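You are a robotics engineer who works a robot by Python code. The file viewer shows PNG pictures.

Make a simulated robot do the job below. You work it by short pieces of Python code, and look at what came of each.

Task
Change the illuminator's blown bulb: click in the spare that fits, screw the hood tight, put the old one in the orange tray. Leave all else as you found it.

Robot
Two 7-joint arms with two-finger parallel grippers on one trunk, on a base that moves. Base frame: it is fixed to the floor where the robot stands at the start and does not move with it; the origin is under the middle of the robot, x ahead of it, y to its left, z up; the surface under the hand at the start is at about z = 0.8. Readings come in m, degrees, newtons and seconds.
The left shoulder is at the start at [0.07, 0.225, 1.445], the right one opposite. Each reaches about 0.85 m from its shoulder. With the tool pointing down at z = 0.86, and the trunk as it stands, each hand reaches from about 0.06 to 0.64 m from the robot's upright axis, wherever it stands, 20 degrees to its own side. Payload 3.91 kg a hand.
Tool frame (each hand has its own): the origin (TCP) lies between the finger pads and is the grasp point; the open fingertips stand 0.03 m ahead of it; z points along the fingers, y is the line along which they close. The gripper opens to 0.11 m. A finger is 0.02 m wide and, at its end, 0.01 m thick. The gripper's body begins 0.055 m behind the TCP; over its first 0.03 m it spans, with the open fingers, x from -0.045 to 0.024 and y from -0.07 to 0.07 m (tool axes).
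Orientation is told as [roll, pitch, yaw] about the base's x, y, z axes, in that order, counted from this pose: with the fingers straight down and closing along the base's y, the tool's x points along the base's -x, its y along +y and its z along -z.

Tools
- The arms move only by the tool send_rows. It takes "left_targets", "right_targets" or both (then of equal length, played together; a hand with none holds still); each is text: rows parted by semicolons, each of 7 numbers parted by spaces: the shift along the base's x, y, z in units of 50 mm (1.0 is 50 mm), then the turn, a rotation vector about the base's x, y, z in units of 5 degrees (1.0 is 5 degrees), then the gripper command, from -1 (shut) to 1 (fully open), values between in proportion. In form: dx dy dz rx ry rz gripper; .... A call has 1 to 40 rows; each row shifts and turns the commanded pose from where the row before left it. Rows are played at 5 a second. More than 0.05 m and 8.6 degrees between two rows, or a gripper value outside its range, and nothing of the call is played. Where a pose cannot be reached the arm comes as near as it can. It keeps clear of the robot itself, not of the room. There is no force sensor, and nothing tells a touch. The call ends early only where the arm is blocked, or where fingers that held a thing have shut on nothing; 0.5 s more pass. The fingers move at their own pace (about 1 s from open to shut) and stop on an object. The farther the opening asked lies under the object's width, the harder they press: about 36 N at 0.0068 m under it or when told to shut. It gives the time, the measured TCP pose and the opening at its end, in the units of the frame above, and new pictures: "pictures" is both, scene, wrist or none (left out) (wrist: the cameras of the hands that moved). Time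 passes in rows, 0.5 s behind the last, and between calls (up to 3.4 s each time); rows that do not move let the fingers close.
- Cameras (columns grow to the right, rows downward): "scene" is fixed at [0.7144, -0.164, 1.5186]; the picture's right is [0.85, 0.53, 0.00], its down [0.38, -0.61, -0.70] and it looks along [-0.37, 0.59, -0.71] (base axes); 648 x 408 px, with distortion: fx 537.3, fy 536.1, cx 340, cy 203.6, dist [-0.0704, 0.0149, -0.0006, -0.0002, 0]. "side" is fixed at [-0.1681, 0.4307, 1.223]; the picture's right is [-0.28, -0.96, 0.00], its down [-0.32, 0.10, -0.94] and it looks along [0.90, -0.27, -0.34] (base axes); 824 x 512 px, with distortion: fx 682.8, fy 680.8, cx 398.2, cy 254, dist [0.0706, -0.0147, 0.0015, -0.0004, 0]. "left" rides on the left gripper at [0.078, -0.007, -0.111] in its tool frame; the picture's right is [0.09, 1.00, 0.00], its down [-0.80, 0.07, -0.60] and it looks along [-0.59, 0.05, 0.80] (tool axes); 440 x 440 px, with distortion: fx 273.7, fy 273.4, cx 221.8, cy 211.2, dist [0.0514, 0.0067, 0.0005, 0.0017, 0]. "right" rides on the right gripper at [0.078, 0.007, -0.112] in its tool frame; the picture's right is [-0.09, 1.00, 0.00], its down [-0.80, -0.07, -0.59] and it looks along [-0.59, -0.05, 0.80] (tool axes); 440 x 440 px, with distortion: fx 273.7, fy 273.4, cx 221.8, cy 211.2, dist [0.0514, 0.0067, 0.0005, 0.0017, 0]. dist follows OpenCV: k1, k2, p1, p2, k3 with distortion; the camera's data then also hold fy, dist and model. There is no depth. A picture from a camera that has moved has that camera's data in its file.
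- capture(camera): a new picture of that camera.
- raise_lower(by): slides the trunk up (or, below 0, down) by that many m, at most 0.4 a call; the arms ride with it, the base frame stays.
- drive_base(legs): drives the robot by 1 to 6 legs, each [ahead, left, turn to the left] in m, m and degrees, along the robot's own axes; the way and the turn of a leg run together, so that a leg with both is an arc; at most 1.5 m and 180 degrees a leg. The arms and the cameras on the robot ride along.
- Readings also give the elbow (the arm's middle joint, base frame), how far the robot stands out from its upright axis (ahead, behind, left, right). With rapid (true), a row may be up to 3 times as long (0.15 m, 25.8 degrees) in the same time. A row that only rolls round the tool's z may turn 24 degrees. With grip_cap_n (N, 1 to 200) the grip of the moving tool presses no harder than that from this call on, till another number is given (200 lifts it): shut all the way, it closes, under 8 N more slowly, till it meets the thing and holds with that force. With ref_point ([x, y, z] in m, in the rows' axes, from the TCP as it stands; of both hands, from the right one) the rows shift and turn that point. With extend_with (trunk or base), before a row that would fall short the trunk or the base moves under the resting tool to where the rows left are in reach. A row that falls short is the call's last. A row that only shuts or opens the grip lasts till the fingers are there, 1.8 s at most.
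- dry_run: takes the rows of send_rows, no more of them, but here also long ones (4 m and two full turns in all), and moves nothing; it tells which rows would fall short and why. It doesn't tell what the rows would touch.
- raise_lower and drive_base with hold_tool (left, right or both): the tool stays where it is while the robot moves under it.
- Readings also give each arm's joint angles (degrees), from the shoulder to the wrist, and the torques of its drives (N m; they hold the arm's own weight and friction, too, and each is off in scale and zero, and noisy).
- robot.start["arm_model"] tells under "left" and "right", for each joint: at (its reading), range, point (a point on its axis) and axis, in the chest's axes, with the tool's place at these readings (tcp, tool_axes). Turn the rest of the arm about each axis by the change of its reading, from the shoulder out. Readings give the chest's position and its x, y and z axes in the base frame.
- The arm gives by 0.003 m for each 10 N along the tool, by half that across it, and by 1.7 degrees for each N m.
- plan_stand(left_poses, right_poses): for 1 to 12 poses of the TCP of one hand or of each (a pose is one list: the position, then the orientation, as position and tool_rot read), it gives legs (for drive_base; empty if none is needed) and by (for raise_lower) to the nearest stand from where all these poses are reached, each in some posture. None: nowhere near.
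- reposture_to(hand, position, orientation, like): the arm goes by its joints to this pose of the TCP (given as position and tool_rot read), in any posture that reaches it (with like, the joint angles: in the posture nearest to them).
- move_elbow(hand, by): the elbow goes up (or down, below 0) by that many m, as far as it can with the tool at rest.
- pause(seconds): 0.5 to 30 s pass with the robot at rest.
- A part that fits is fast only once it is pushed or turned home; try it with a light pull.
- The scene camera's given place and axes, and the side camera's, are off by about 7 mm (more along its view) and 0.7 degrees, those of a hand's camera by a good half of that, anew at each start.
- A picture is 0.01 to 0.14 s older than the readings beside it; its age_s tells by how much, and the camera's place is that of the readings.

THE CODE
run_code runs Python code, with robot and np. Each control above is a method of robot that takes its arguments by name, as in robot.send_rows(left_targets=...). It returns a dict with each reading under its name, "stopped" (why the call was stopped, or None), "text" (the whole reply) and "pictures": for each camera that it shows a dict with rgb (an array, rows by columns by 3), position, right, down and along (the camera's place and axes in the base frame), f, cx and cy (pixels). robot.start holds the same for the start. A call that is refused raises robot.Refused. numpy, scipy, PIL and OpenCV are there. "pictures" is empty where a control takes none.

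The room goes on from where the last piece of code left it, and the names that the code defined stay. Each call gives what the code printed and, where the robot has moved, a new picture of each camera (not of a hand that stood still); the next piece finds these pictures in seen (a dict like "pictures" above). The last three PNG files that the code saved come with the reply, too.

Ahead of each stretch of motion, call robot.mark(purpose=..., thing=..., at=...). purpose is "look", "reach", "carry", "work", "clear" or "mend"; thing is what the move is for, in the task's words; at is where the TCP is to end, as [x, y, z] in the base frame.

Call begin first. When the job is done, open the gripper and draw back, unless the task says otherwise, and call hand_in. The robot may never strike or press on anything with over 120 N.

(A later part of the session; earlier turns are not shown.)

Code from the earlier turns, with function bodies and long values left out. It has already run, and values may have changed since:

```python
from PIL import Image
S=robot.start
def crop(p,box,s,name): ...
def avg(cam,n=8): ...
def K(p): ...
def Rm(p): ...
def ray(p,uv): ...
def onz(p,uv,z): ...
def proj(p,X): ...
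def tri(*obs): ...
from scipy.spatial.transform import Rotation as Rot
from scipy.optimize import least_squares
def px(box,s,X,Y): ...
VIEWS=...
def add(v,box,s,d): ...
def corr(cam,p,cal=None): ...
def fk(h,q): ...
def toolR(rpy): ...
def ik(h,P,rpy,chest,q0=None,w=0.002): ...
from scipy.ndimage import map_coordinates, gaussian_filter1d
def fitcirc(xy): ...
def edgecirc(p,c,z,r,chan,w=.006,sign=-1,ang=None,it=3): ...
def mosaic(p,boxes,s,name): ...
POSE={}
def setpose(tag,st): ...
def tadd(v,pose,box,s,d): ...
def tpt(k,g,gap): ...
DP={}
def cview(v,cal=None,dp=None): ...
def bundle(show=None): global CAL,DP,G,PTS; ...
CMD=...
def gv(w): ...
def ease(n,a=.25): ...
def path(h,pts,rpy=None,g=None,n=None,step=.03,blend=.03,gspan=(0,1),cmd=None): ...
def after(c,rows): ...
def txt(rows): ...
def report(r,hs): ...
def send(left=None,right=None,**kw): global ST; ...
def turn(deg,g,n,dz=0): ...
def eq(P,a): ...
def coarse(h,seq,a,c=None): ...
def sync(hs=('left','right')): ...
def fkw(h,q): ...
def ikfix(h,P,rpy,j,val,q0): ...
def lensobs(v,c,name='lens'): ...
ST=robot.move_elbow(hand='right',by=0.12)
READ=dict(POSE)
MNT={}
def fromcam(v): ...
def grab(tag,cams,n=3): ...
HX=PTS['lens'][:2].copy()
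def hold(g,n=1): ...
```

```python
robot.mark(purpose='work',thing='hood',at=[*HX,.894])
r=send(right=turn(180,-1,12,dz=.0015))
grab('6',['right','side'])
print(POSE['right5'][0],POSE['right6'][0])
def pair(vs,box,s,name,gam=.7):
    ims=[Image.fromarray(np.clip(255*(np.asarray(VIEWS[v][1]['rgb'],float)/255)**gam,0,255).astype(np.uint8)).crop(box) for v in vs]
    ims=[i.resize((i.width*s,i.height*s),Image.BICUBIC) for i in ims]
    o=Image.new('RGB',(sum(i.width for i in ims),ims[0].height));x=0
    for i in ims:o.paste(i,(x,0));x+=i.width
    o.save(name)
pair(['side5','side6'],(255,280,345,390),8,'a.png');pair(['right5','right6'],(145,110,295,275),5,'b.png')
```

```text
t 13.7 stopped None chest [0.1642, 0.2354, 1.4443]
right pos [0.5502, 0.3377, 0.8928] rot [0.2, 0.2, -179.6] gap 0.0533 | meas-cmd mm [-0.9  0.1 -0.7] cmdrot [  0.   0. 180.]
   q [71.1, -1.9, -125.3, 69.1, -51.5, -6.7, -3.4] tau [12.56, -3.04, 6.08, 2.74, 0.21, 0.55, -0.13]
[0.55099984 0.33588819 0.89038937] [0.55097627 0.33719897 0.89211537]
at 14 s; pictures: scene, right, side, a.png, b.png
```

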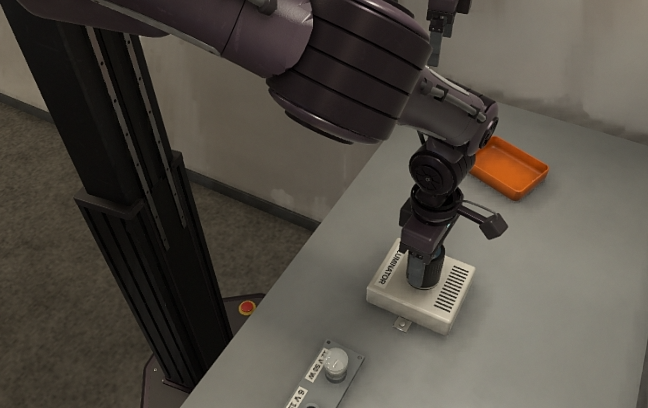

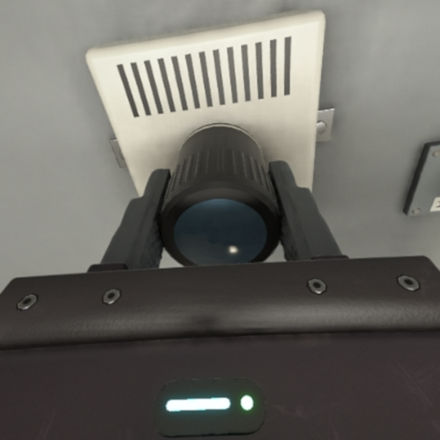

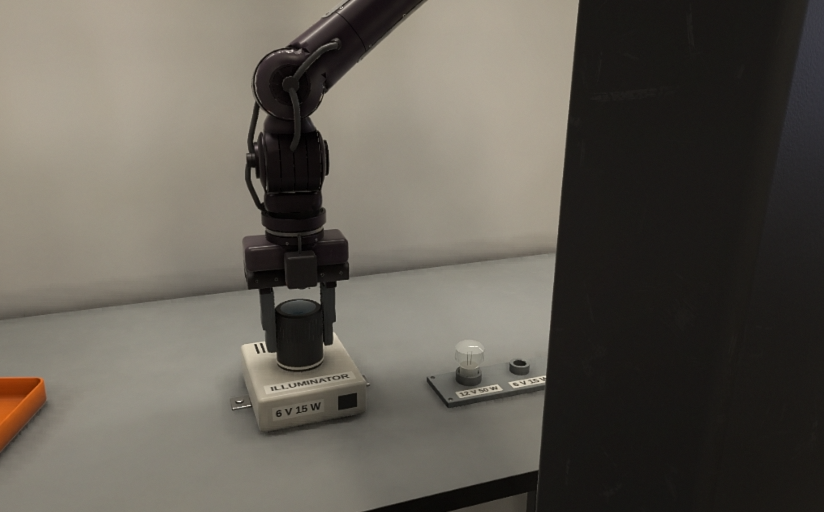

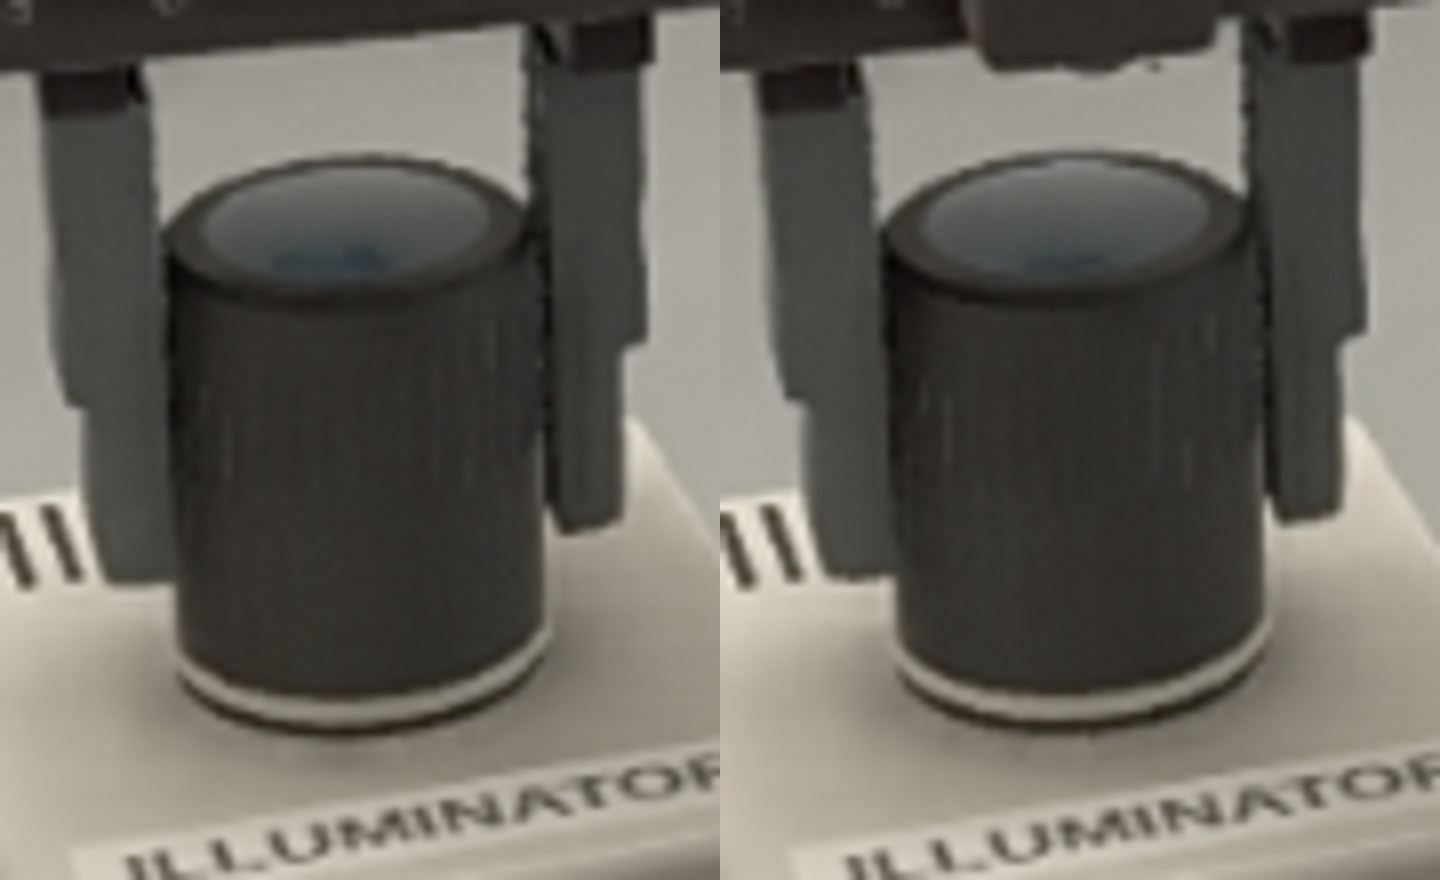

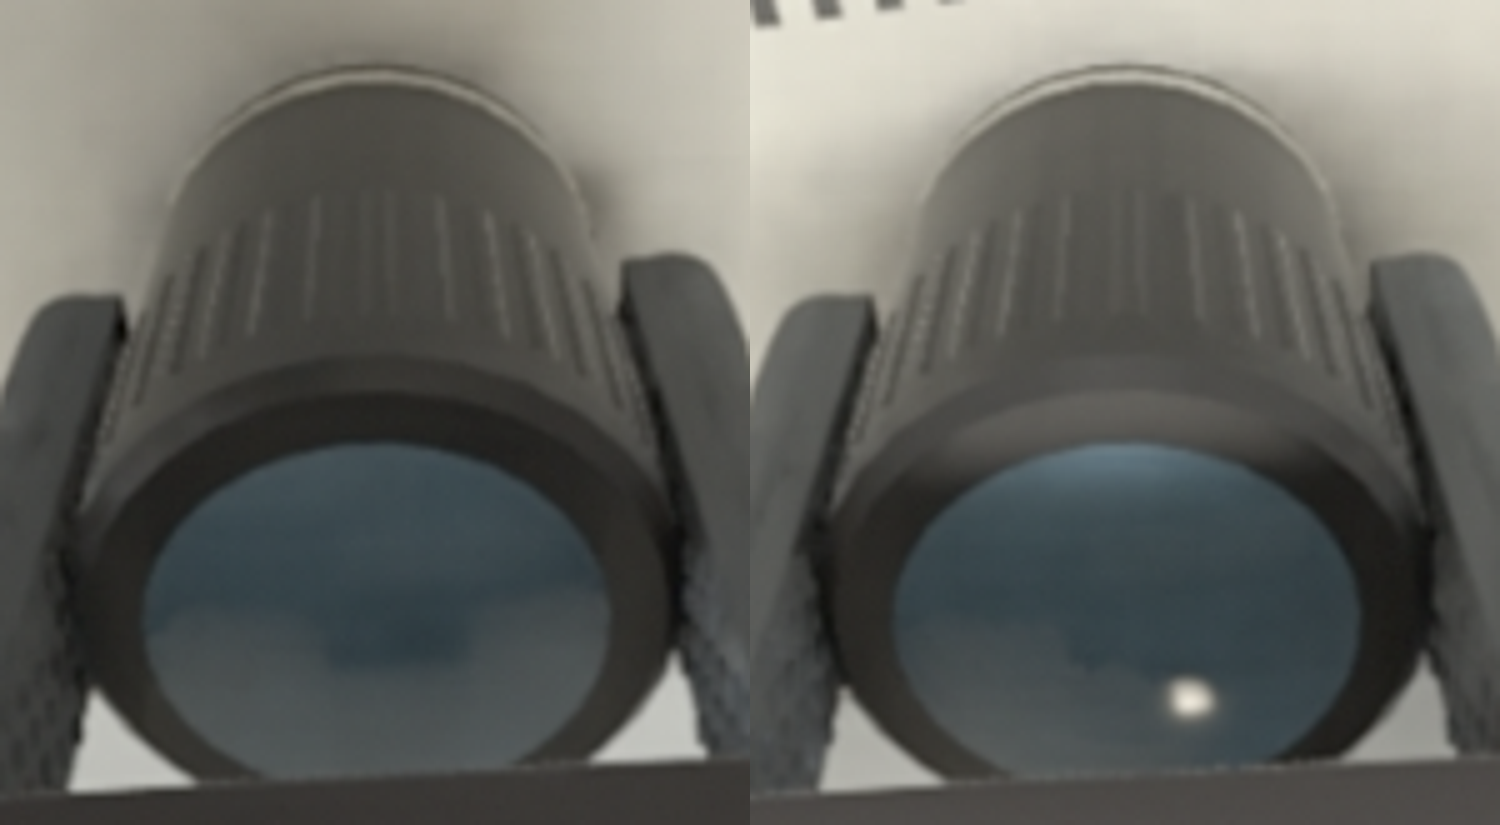

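```python
def shift(v0,v1,box):
    a=VIEWS[v0][1]['rgb'].mean(2);b=VIEWS[v1][1]['rgb'].mean(2)
    yy,xx=np.mgrid[box[1]:box[3],box[0]:box[2]]
    best=None
    for y0 in(0,-2,-4):
        s=least_squares(lambda x:(map_coordinates(b,[yy+x[1],xx+x[0]],order=3)*x[2]+x[3]-a[yy,xx]).ravel(),[0,y0,1,0],loss='soft_l1',f_scale=3,diff_step=1e-3)
        if best is None or s.cost<best.cost: best=s
    return best.x[:2].round(2)
def hoodedge(v):
    a=VIEWS[v][1]['rgb'].mean(2);col=a[:,297:304].mean(1);g=np.diff(col)
    def cen(lo,hi,sg):
        i=lo+np.argmax(g[lo:hi]*sg);w=np.clip(g[i-1:i+2]*sg,0,None);return round(float((w*np.arange(i-1,i+2)).sum()/w.sum()+.5),2)
    return dict(top=cen(290,302,-1),bottom=cen(355,369,1),flange=cen(368,373,-1))
print(hoodedge('side2'),hoodedge('side5'),hoodedge('side6'))
rows=turn(160,-1,11,dz=.0015)
d=robot.dry_run(right_targets=txt(rows))['text'];print(d)
if 'every row' in d:
    robot.mark(purpose='work',thing='hood',at=[*HX,.895])
    r=send(right=rows);grab('7',['right','side']);print(hoodedge('side7'),POSE['right7'][0])
    pair(['side5','side7'],(255,280,345,390),8,'a.png');pair(['right5','right7'],(145,110,295,275),5,'b.png')
```

```text
{'top': 298.91, 'bottom': 367.07, 'flange': 369.74} {'top': 298.91, 'bottom': 367.08, 'flange': 369.74} {'top': 298.24, 'bottom': 366.57, 'flange': 369.17}
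every row is in reach
t 16.2 stopped None chest [0.1651, 0.2364, 1.4458]
right pos [0.5504, 0.3377, 0.8925] rot [0.2, 0.2, -19.8] gap 0.0533 | meas-cmd mm [-0.7  0.1 -2.5] cmdrot [  0.   0. -20.]
   q [75.7, -5.3, -133.7, 70.8, -45.4, -1.1, -156.7] tau [16.24, -1.48, 6.31, -0.71, -0.29, -0.22, 0.01]
{'top': 297.87, 'bottom': 366.03, 'flange': 368.66} [0.55013547 0.33738735 0.89294217]
at 16 s; pictures: scene, right, side, a.png, b.png
```

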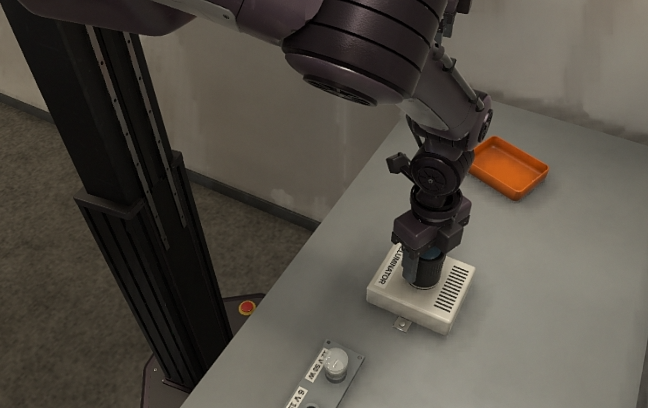

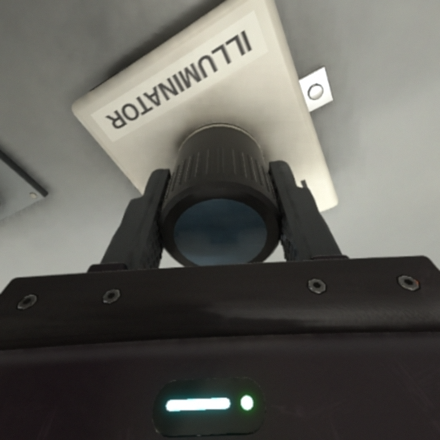

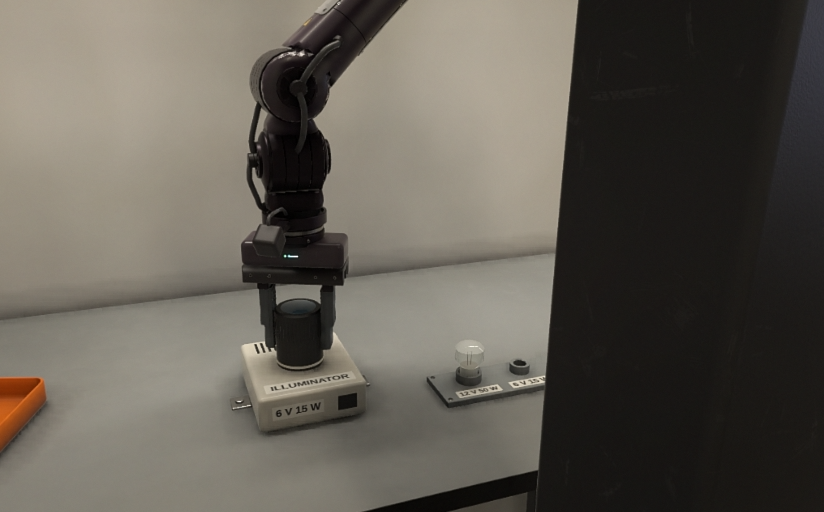

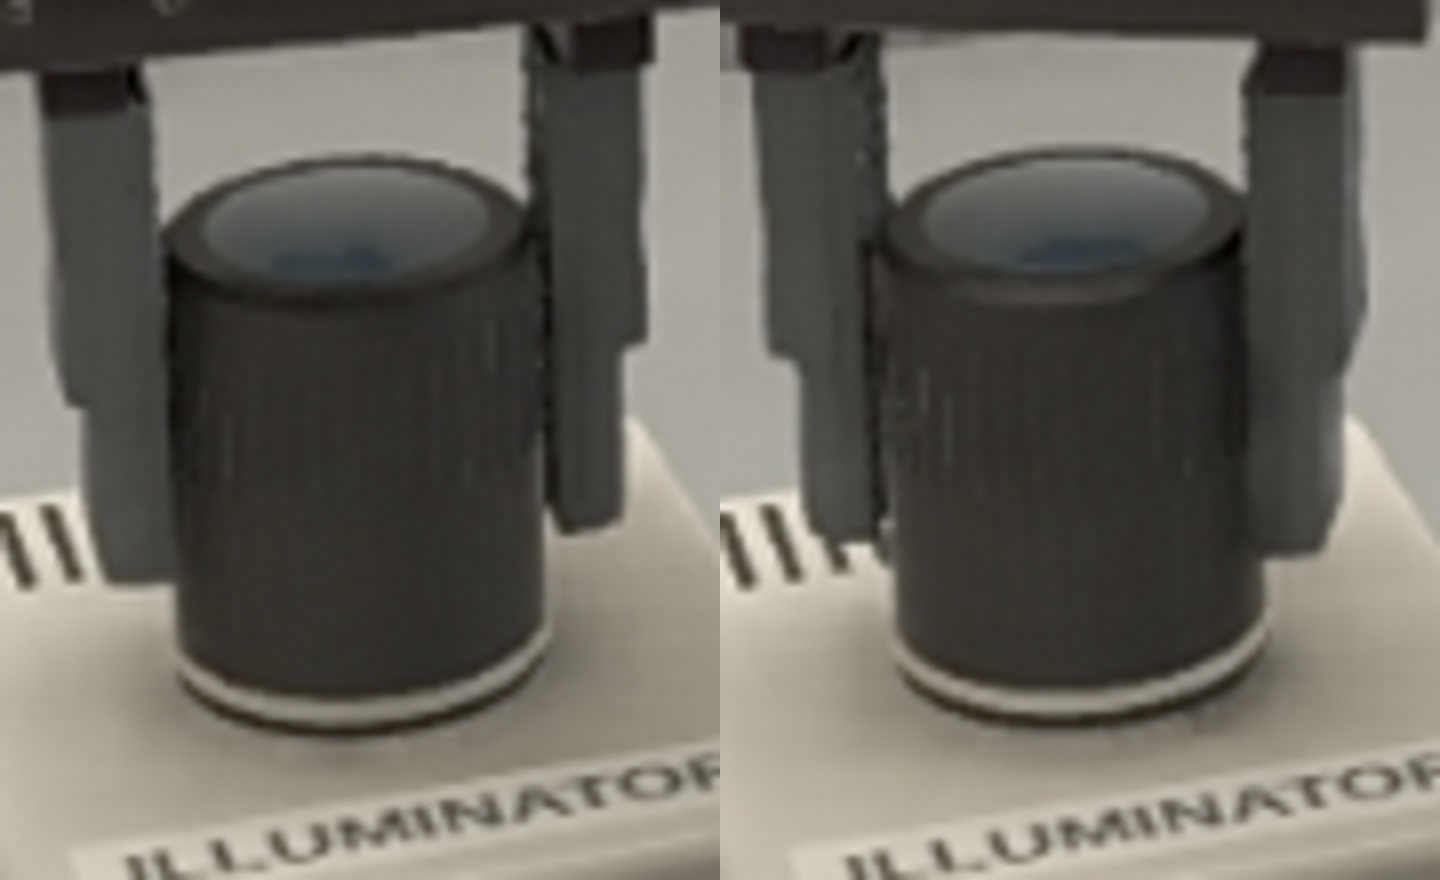

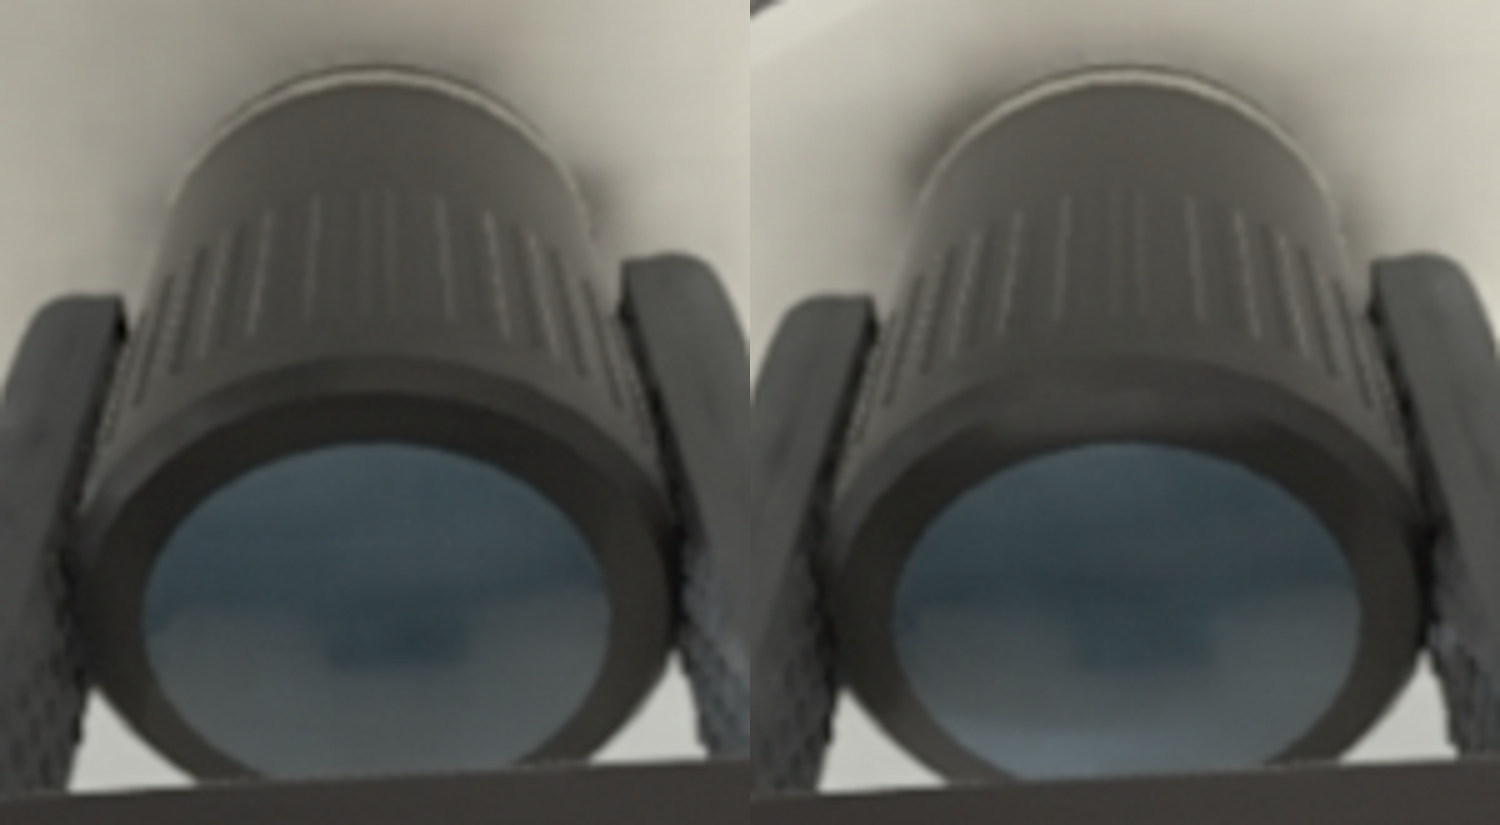

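```python
go=gv(.072)
rows=hold(go)+turn(-330,go,17,dz=-.0015)+hold(-1)+turn(180,-1,10,dz=.0025)
print(max(abs(r[5])*5 for r in rows))
d=robot.dry_run(right_targets=txt(rows))['text'];print(d)
if 'every row' in d:
    robot.mark(purpose='work',thing='hood',at=[*HX,.896])
    r=send(right=rows);grab('8',['right','side']);print(hoodedge('side8'),POSE['right8'][0])
    pair(['side5','side8'],(255,280,345,390),8,'a.png')
```

```text
22.046109510086463
every row is in reach
t 23.8 stopped None chest [0.1648, 0.2365, 1.445]
right pos [0.5501, 0.3376, 0.8936] rot [0.1, 0.0, -169.9] gap 0.0533 | meas-cmd mm [-1.   0.  -2.4] cmdrot [   0.    0. -170.]
   q [52.7, 6.1, -93.4, 64.9, -65.6, -30.0, -34.6] tau [14.78, -4.06, 6.75, 5.1, 0.22, -0.02, -0.09]
{'top': 297.26, 'bottom': 365.43, 'flange': 367.99} [0.55077327 0.33842264 0.89418621]
at 24 s; pictures: scene, right, side, a.png
```

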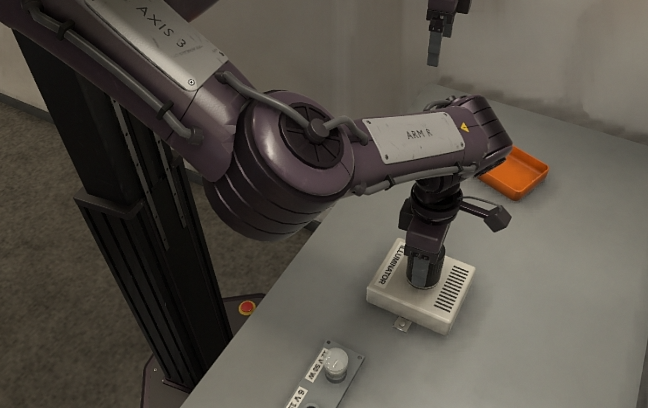

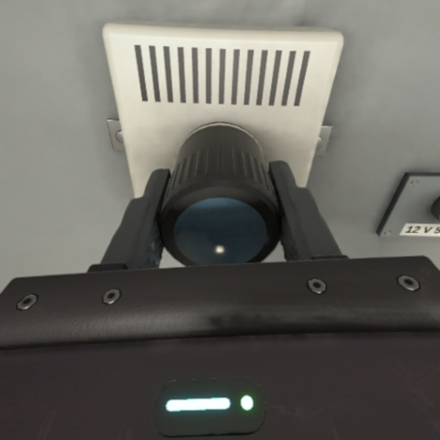

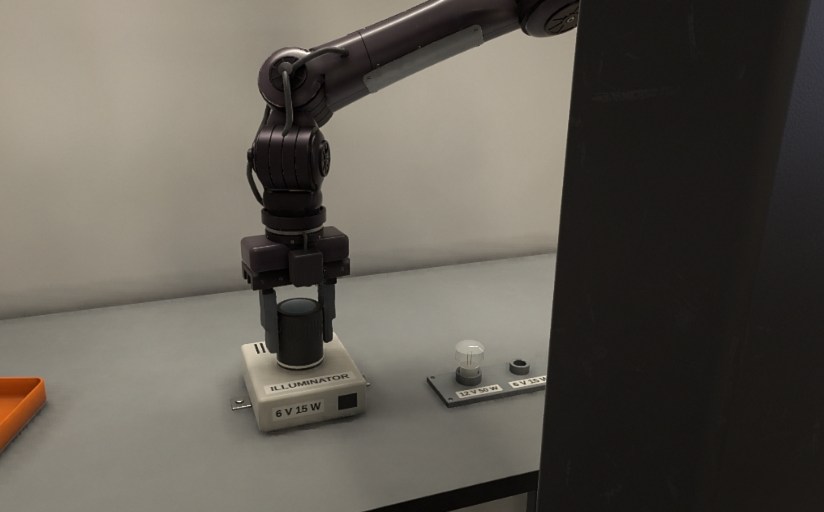

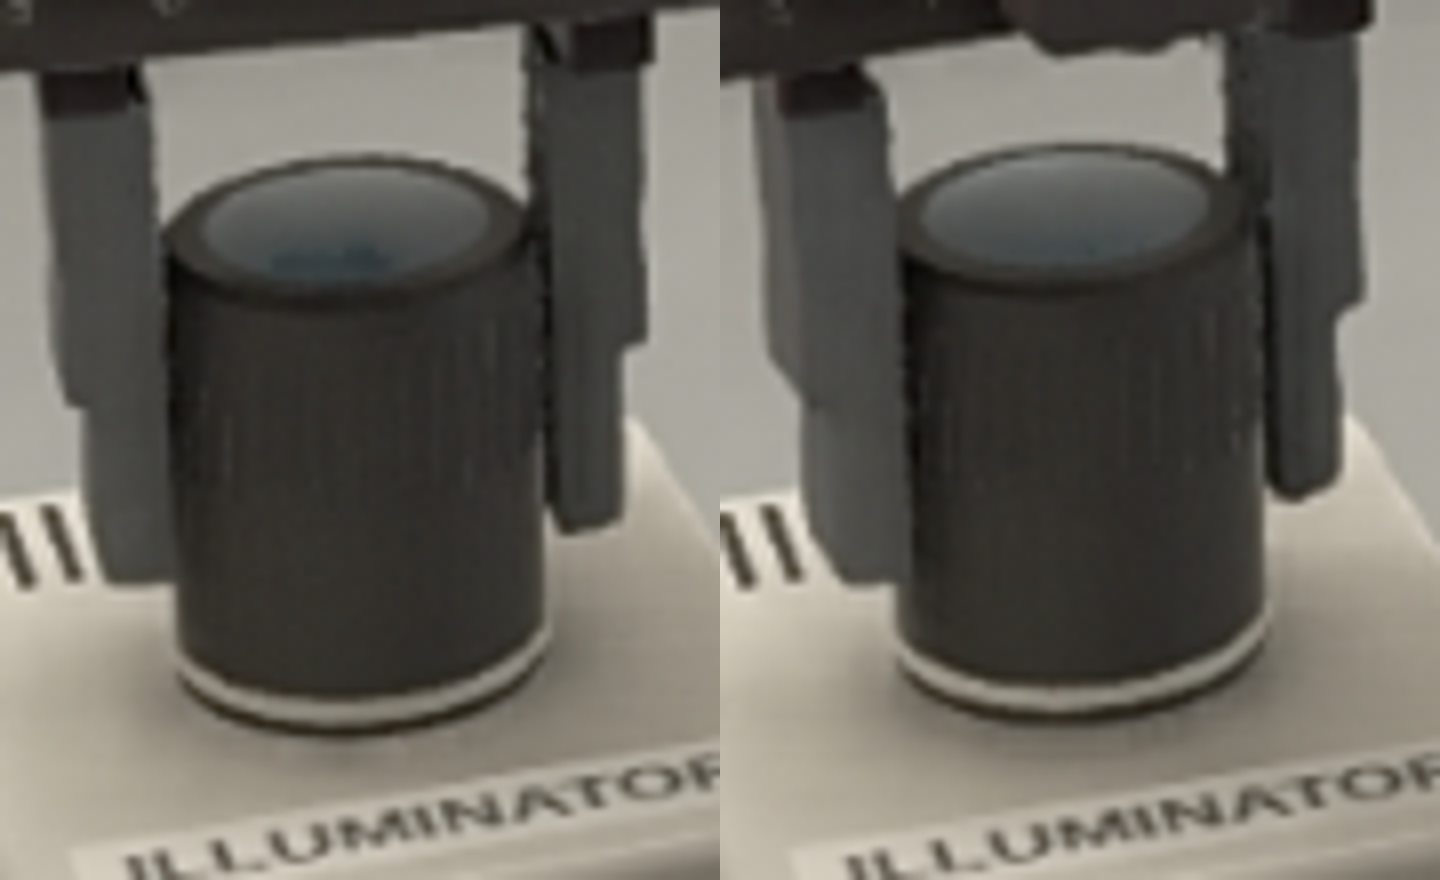

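```python
for ang in(150,140,130,120):
    rows=turn(ang,-1,9,dz=.0008)
    d=robot.dry_run(right_targets=txt(rows))['text'];print(ang,d)
    if 'every row' in d: break
robot.mark(purpose='work',thing='hood',at=[*HX,.897])
r=send(right=rows);grab('9',['right','side']);print(hoodedge('side9'),POSE['right9'][0])
pair(['side5','side9'],(255,280,345,390),8,'a.png')
```

```text
150 every row is in reach
t 26.0 stopped None chest [0.1649, 0.2368, 1.445]
right pos [0.5515, 0.339, 0.8937] rot [0.1, 0.1, -19.8] gap 0.0533 | meas-cmd mm [ 0.4  1.4 -3.1] cmdrot [  0.   0. -20.]
   q [75.1, -4.4, -131.8, 70.9, -47.0, -2.2, -158.0] tau [15.15, -1.95, 6.36, 0.74, 0.13, -0.08, -0.03]
{'top': 296.77, 'bottom': 365.05, 'flange': 367.6} [0.55147981 0.33533428 0.89518488]
at 26 s; pictures: scene, right, side, a.png
```

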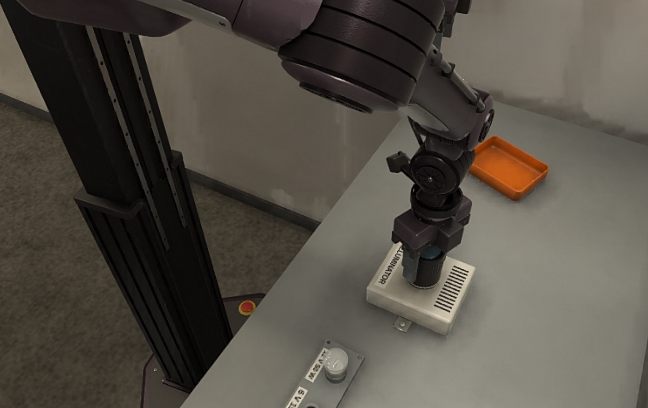

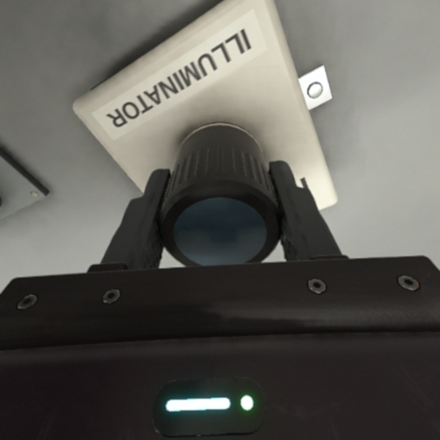

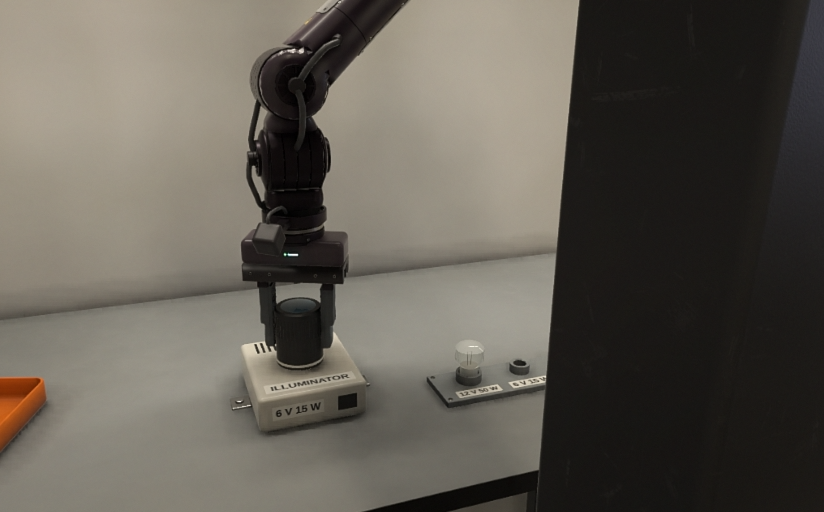

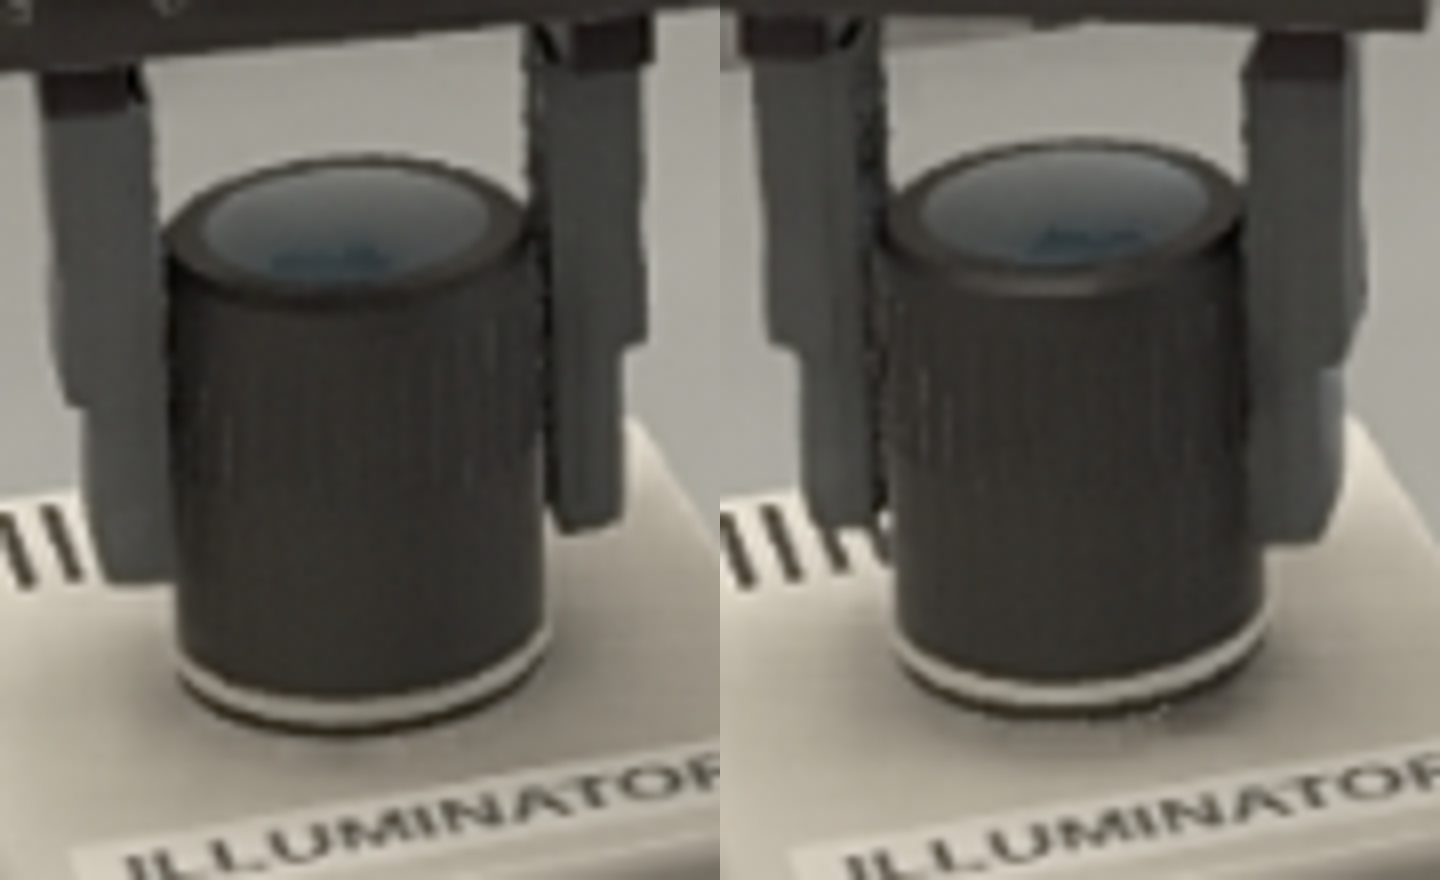

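```python
rows=hold(go)+turn(-330,go,17,dz=-.002)+hold(-1)+turn(120,-1,7,dz=.0025)
d=robot.dry_run(right_targets=txt(rows))['text'];print(d)
if 'every row' in d:
    robot.mark(purpose='work',thing='hood',at=[*HX,.897])
    r=send(right=rows);grab('10',['right','side']);print(hoodedge('side10'),POSE['right10'][0])
    pair(['side5','side10'],(255,280,345,390),6,'a.png')
```

```text
every row is in reach
t 33.0 stopped None chest [0.1647, 0.2357, 1.4453]
right pos [0.5515, 0.3389, 0.8939] rot [0.2, -0.1, 130.0] gap 0.0531 | meas-cmd mm [ 0.4  1.3 -3.4] cmdrot [  0.   0. 130.]
   q [44.1, 6.8, -78.9, 63.8, -68.8, -41.4, 16.2] tau [13.7, -5.05, 6.99, 7.63, 0.21, 0.11, -0.09]
{'top': 296.5, 'bottom': 364.54, 'flange': 367.5} [0.55100496 0.33757945 0.8947245 ]
at 33 s; pictures: scene, right, side, a.png
```

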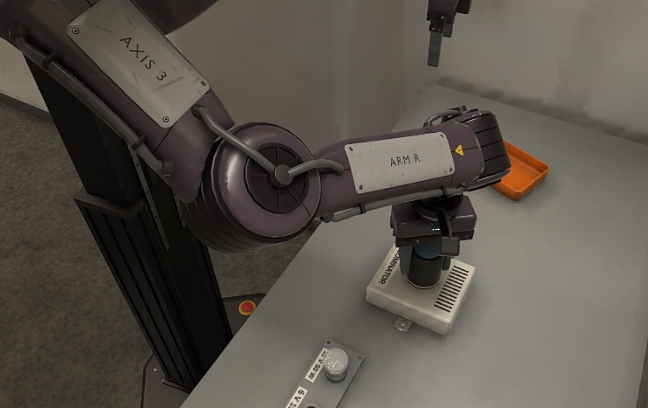

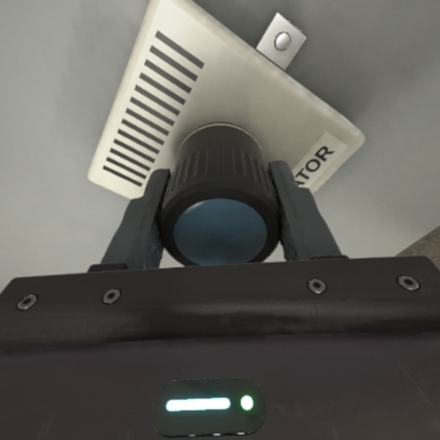

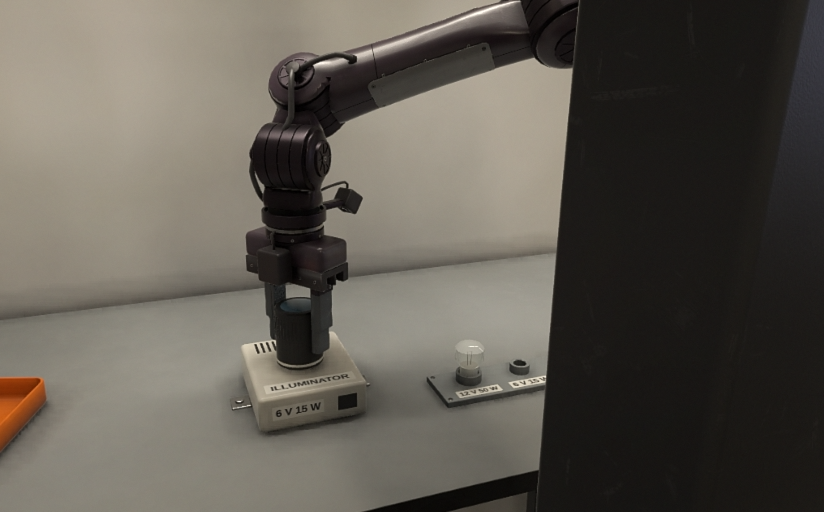

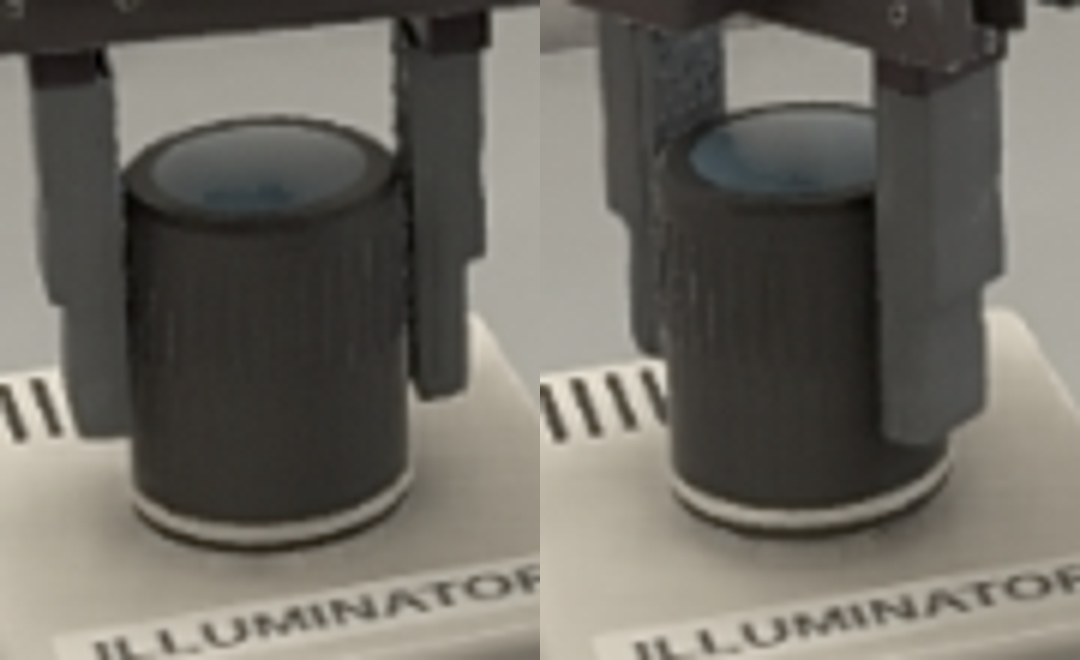

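```python
rows=turn(210,-1,12,dz=.001)
d=robot.dry_run(right_targets=txt(rows))['text'];print(d)
if 'every row' in d:
    robot.mark(purpose='work',thing='hood',at=[*HX,.898])
    r=send(right=rows);grab('11',['right','side']);print(hoodedge('side11'),POSE['right11'][0])
    pair(['side5','side11'],(255,280,345,390),6,'a.png')
```

```text
every row is in reach
t 35.8 stopped None chest [0.1645, 0.2362, 1.4453]
right pos [0.5496, 0.3375, 0.8965] rot [0.1, -0.1, -19.9] gap 0.0531 | meas-cmd mm [-1.5 -0.1 -1.8] cmdrot [  0.   0. -20.]
   q [75.3, -4.6, -132.0, 71.1, -46.9, -2.3, -157.5] tau [16.69, -1.56, 7.04, 0.58, 0.36, -0.15, -0.09]
code26:13: RuntimeWarning: invalid value encountered in scalar divide
  i=lo+np.argmax(g[lo:hi]*sg);w=np.clip(g[i-1:i+2]*sg,0,None);return round(float((w*np.arange(i-1,i+2)).sum()/w.sum()+.5),2)
{'top': 295.52, 'bottom': 363.76, 'flange': nan} [0.55146024 0.33700864 0.89555409]
at 36 s; pictures: scene, right, side, a.png
```

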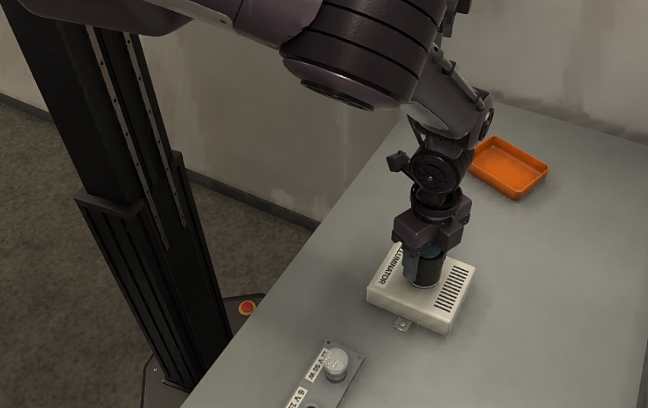

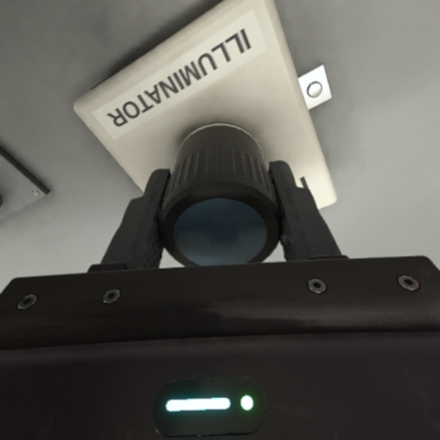

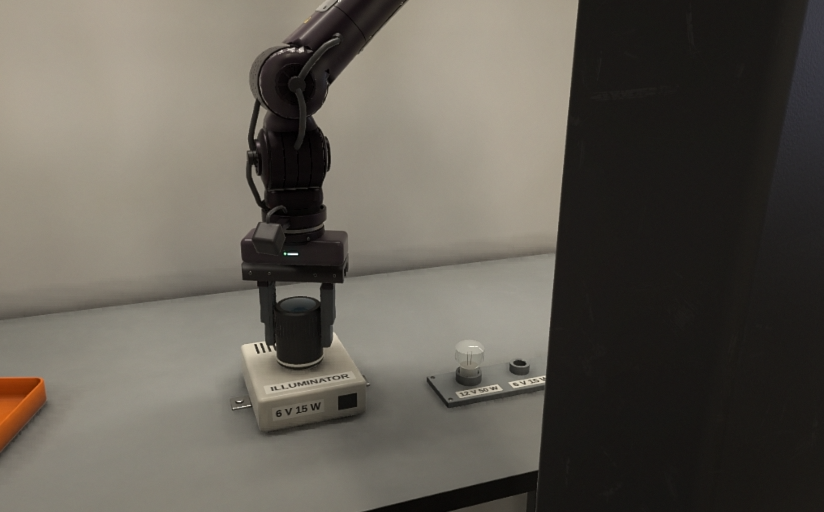

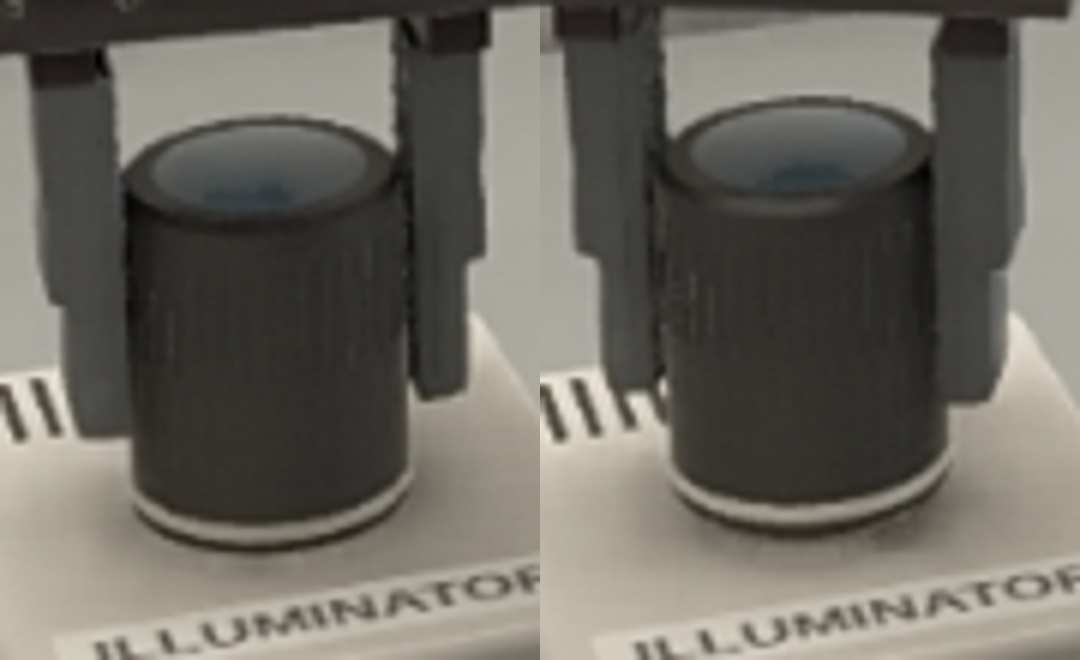

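```python
def hoodedge(v):
    a=VIEWS[v][1]['rgb'].mean(2);col=a[:,297:304].mean(1);g=np.diff(col)
    def cen(i,sg):
        w=np.clip(g[i-1:i+2]*sg,0,None);return round(float((w*np.arange(i-1,i+2)).sum()/w.sum()+.5),2)
    i=340+np.argmax(g[340:372]>15); i+=np.argmax(g[i:i+2]); b=cen(i,1)
    j=int(round(b-68.2-2.5));t=cen(j+np.argmax(-g[j:j+5]),-1)
    return dict(top=t,bottom=b,rise_mm=round(((298.91-t)+(367.08-b))/2*1.25,2))
rows=hold(go)+turn(-330,go,17,dz=-.002)+hold(-1)+turn(130,-1,8,dz=.0028)
d=robot.dry_run(right_targets=txt(rows))['text'];print(d)
if 'every row' in d:
    robot.mark(purpose='work',thing='hood',at=[*HX,.899])
    r=send(right=rows);grab('12',['right','side']);print(hoodedge('side12'),POSE['right12'][0])
    pair(['side5','side12'],(255,280,345,390),6,'a.png')
```

```text
every row is in reach
t 43.4 stopped None chest [0.165, 0.2374, 1.4448]
right pos [0.5504, 0.3362, 0.9004] rot [0.3, -0.2, 139.8] gap 0.0531 | meas-cmd mm [-0.7 -1.4  1.3] cmdrot [  0.   0. 140.]
   q [45.7, 7.1, -80.6, 64.9, -69.8, -39.8, 8.9] tau [11.58, -2.63, 5.35, 5.36, -0.35, -0.11, 0.01]
{'top': 293.18, 'bottom': 361.3, 'rise_mm': 7.19} [0.54969462 0.33789672 0.90013202]
at 43 s; pictures: scene, right, side, a.png
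```

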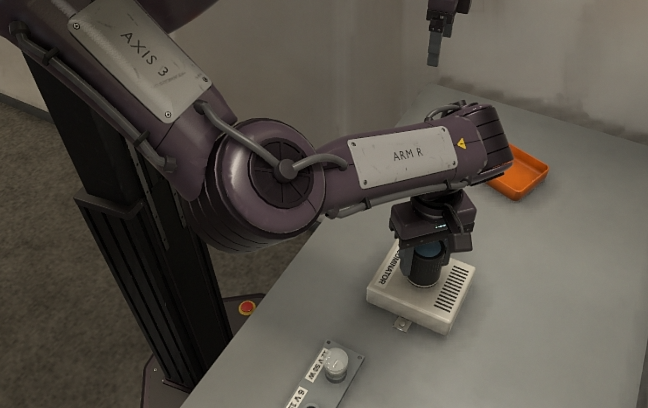

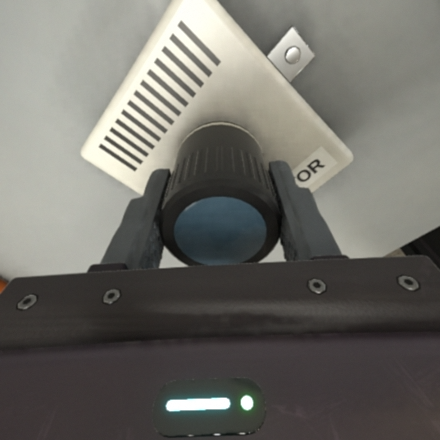

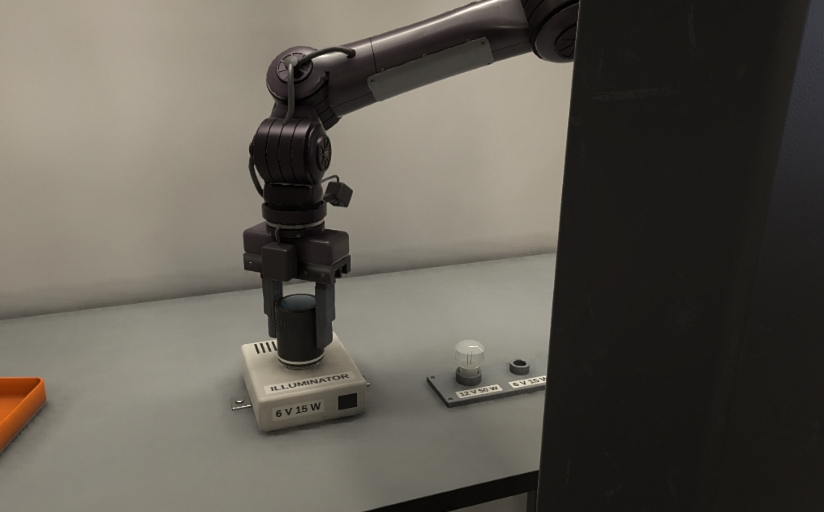

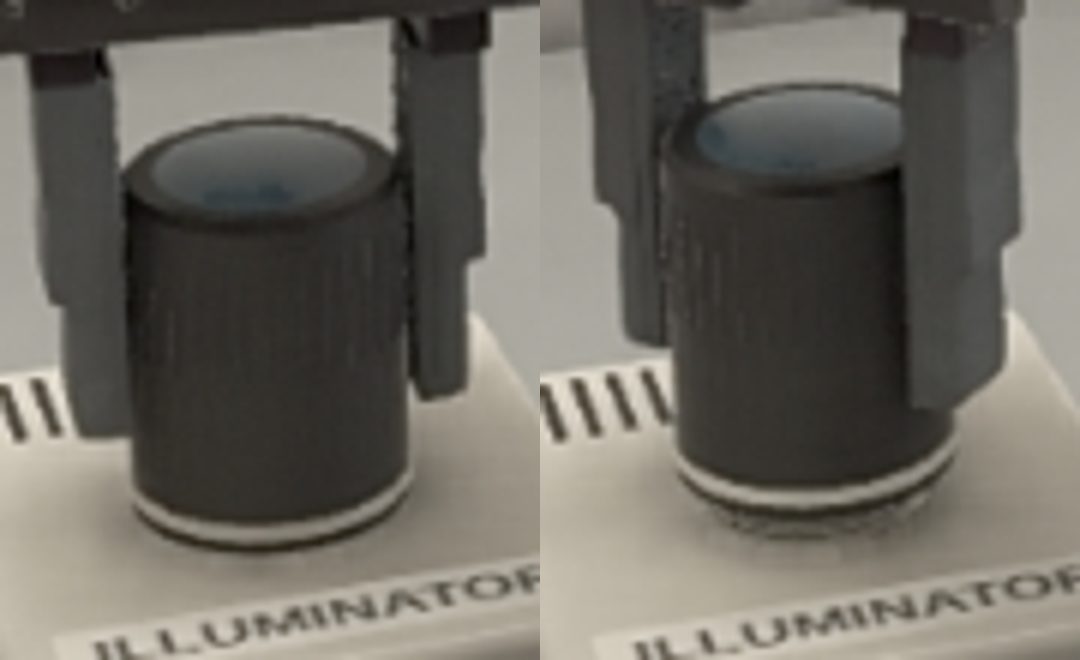

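```python
PK=np.array([.612,.172])
r1=path('right',[[*HX,.995],[*PK,.975],[*PK,.8525]],None,step=.021,blend=.022)
# turn toward the next grasp only once the hood is above the bulb
c=dict(CMD['right']);zs=[]
for r_ in r1: c=after(c,[r_]);zs.append(c['p'].copy())
idx=[i for i,p in enumerate(zs) if p[1]<.33 and p[2]>.875]
for i in idx: r1[i][5]=-50/5/len(idx)
print(len(r1),len(idx))
d=robot.dry_run(right_targets=txt(r1))['text'];print(d)
if 'every row' in d:
    robot.mark(purpose='carry',thing='hood',at=[*PK,.8525])
    r=send(right=r1);grab('13',['right','side','scene'])
    crop(VIEWS['side13'][1],(250,290,350,390),10,'a.png');crop(VIEWS['scene13'][1],(385,235,465,310),12,'b.png');crop(VIEWS['side13'][1],(360,280,470,380),8,'c.png')
```

```text
24 13
every row is in reach
t 48.6 stopped None chest [0.1566, 0.236, 1.4445]
right pos [0.6116, 0.1712, 0.8667] rot [-0.1, 0.2, 89.6] gap 0.0524 | meas-cmd mm [-0.4 -0.8 14.2] cmdrot [ 0.  0. 90.]
   q [53.0, 29.6, -95.7, 72.1, -56.0, -22.4, 49.8] tau [5.52, 0.83, 1.57, -0.01, 2.07, -0.16, -0.19]
at 49 s; pictures: scene, right, left, side, a.png, b.png, c.png
```

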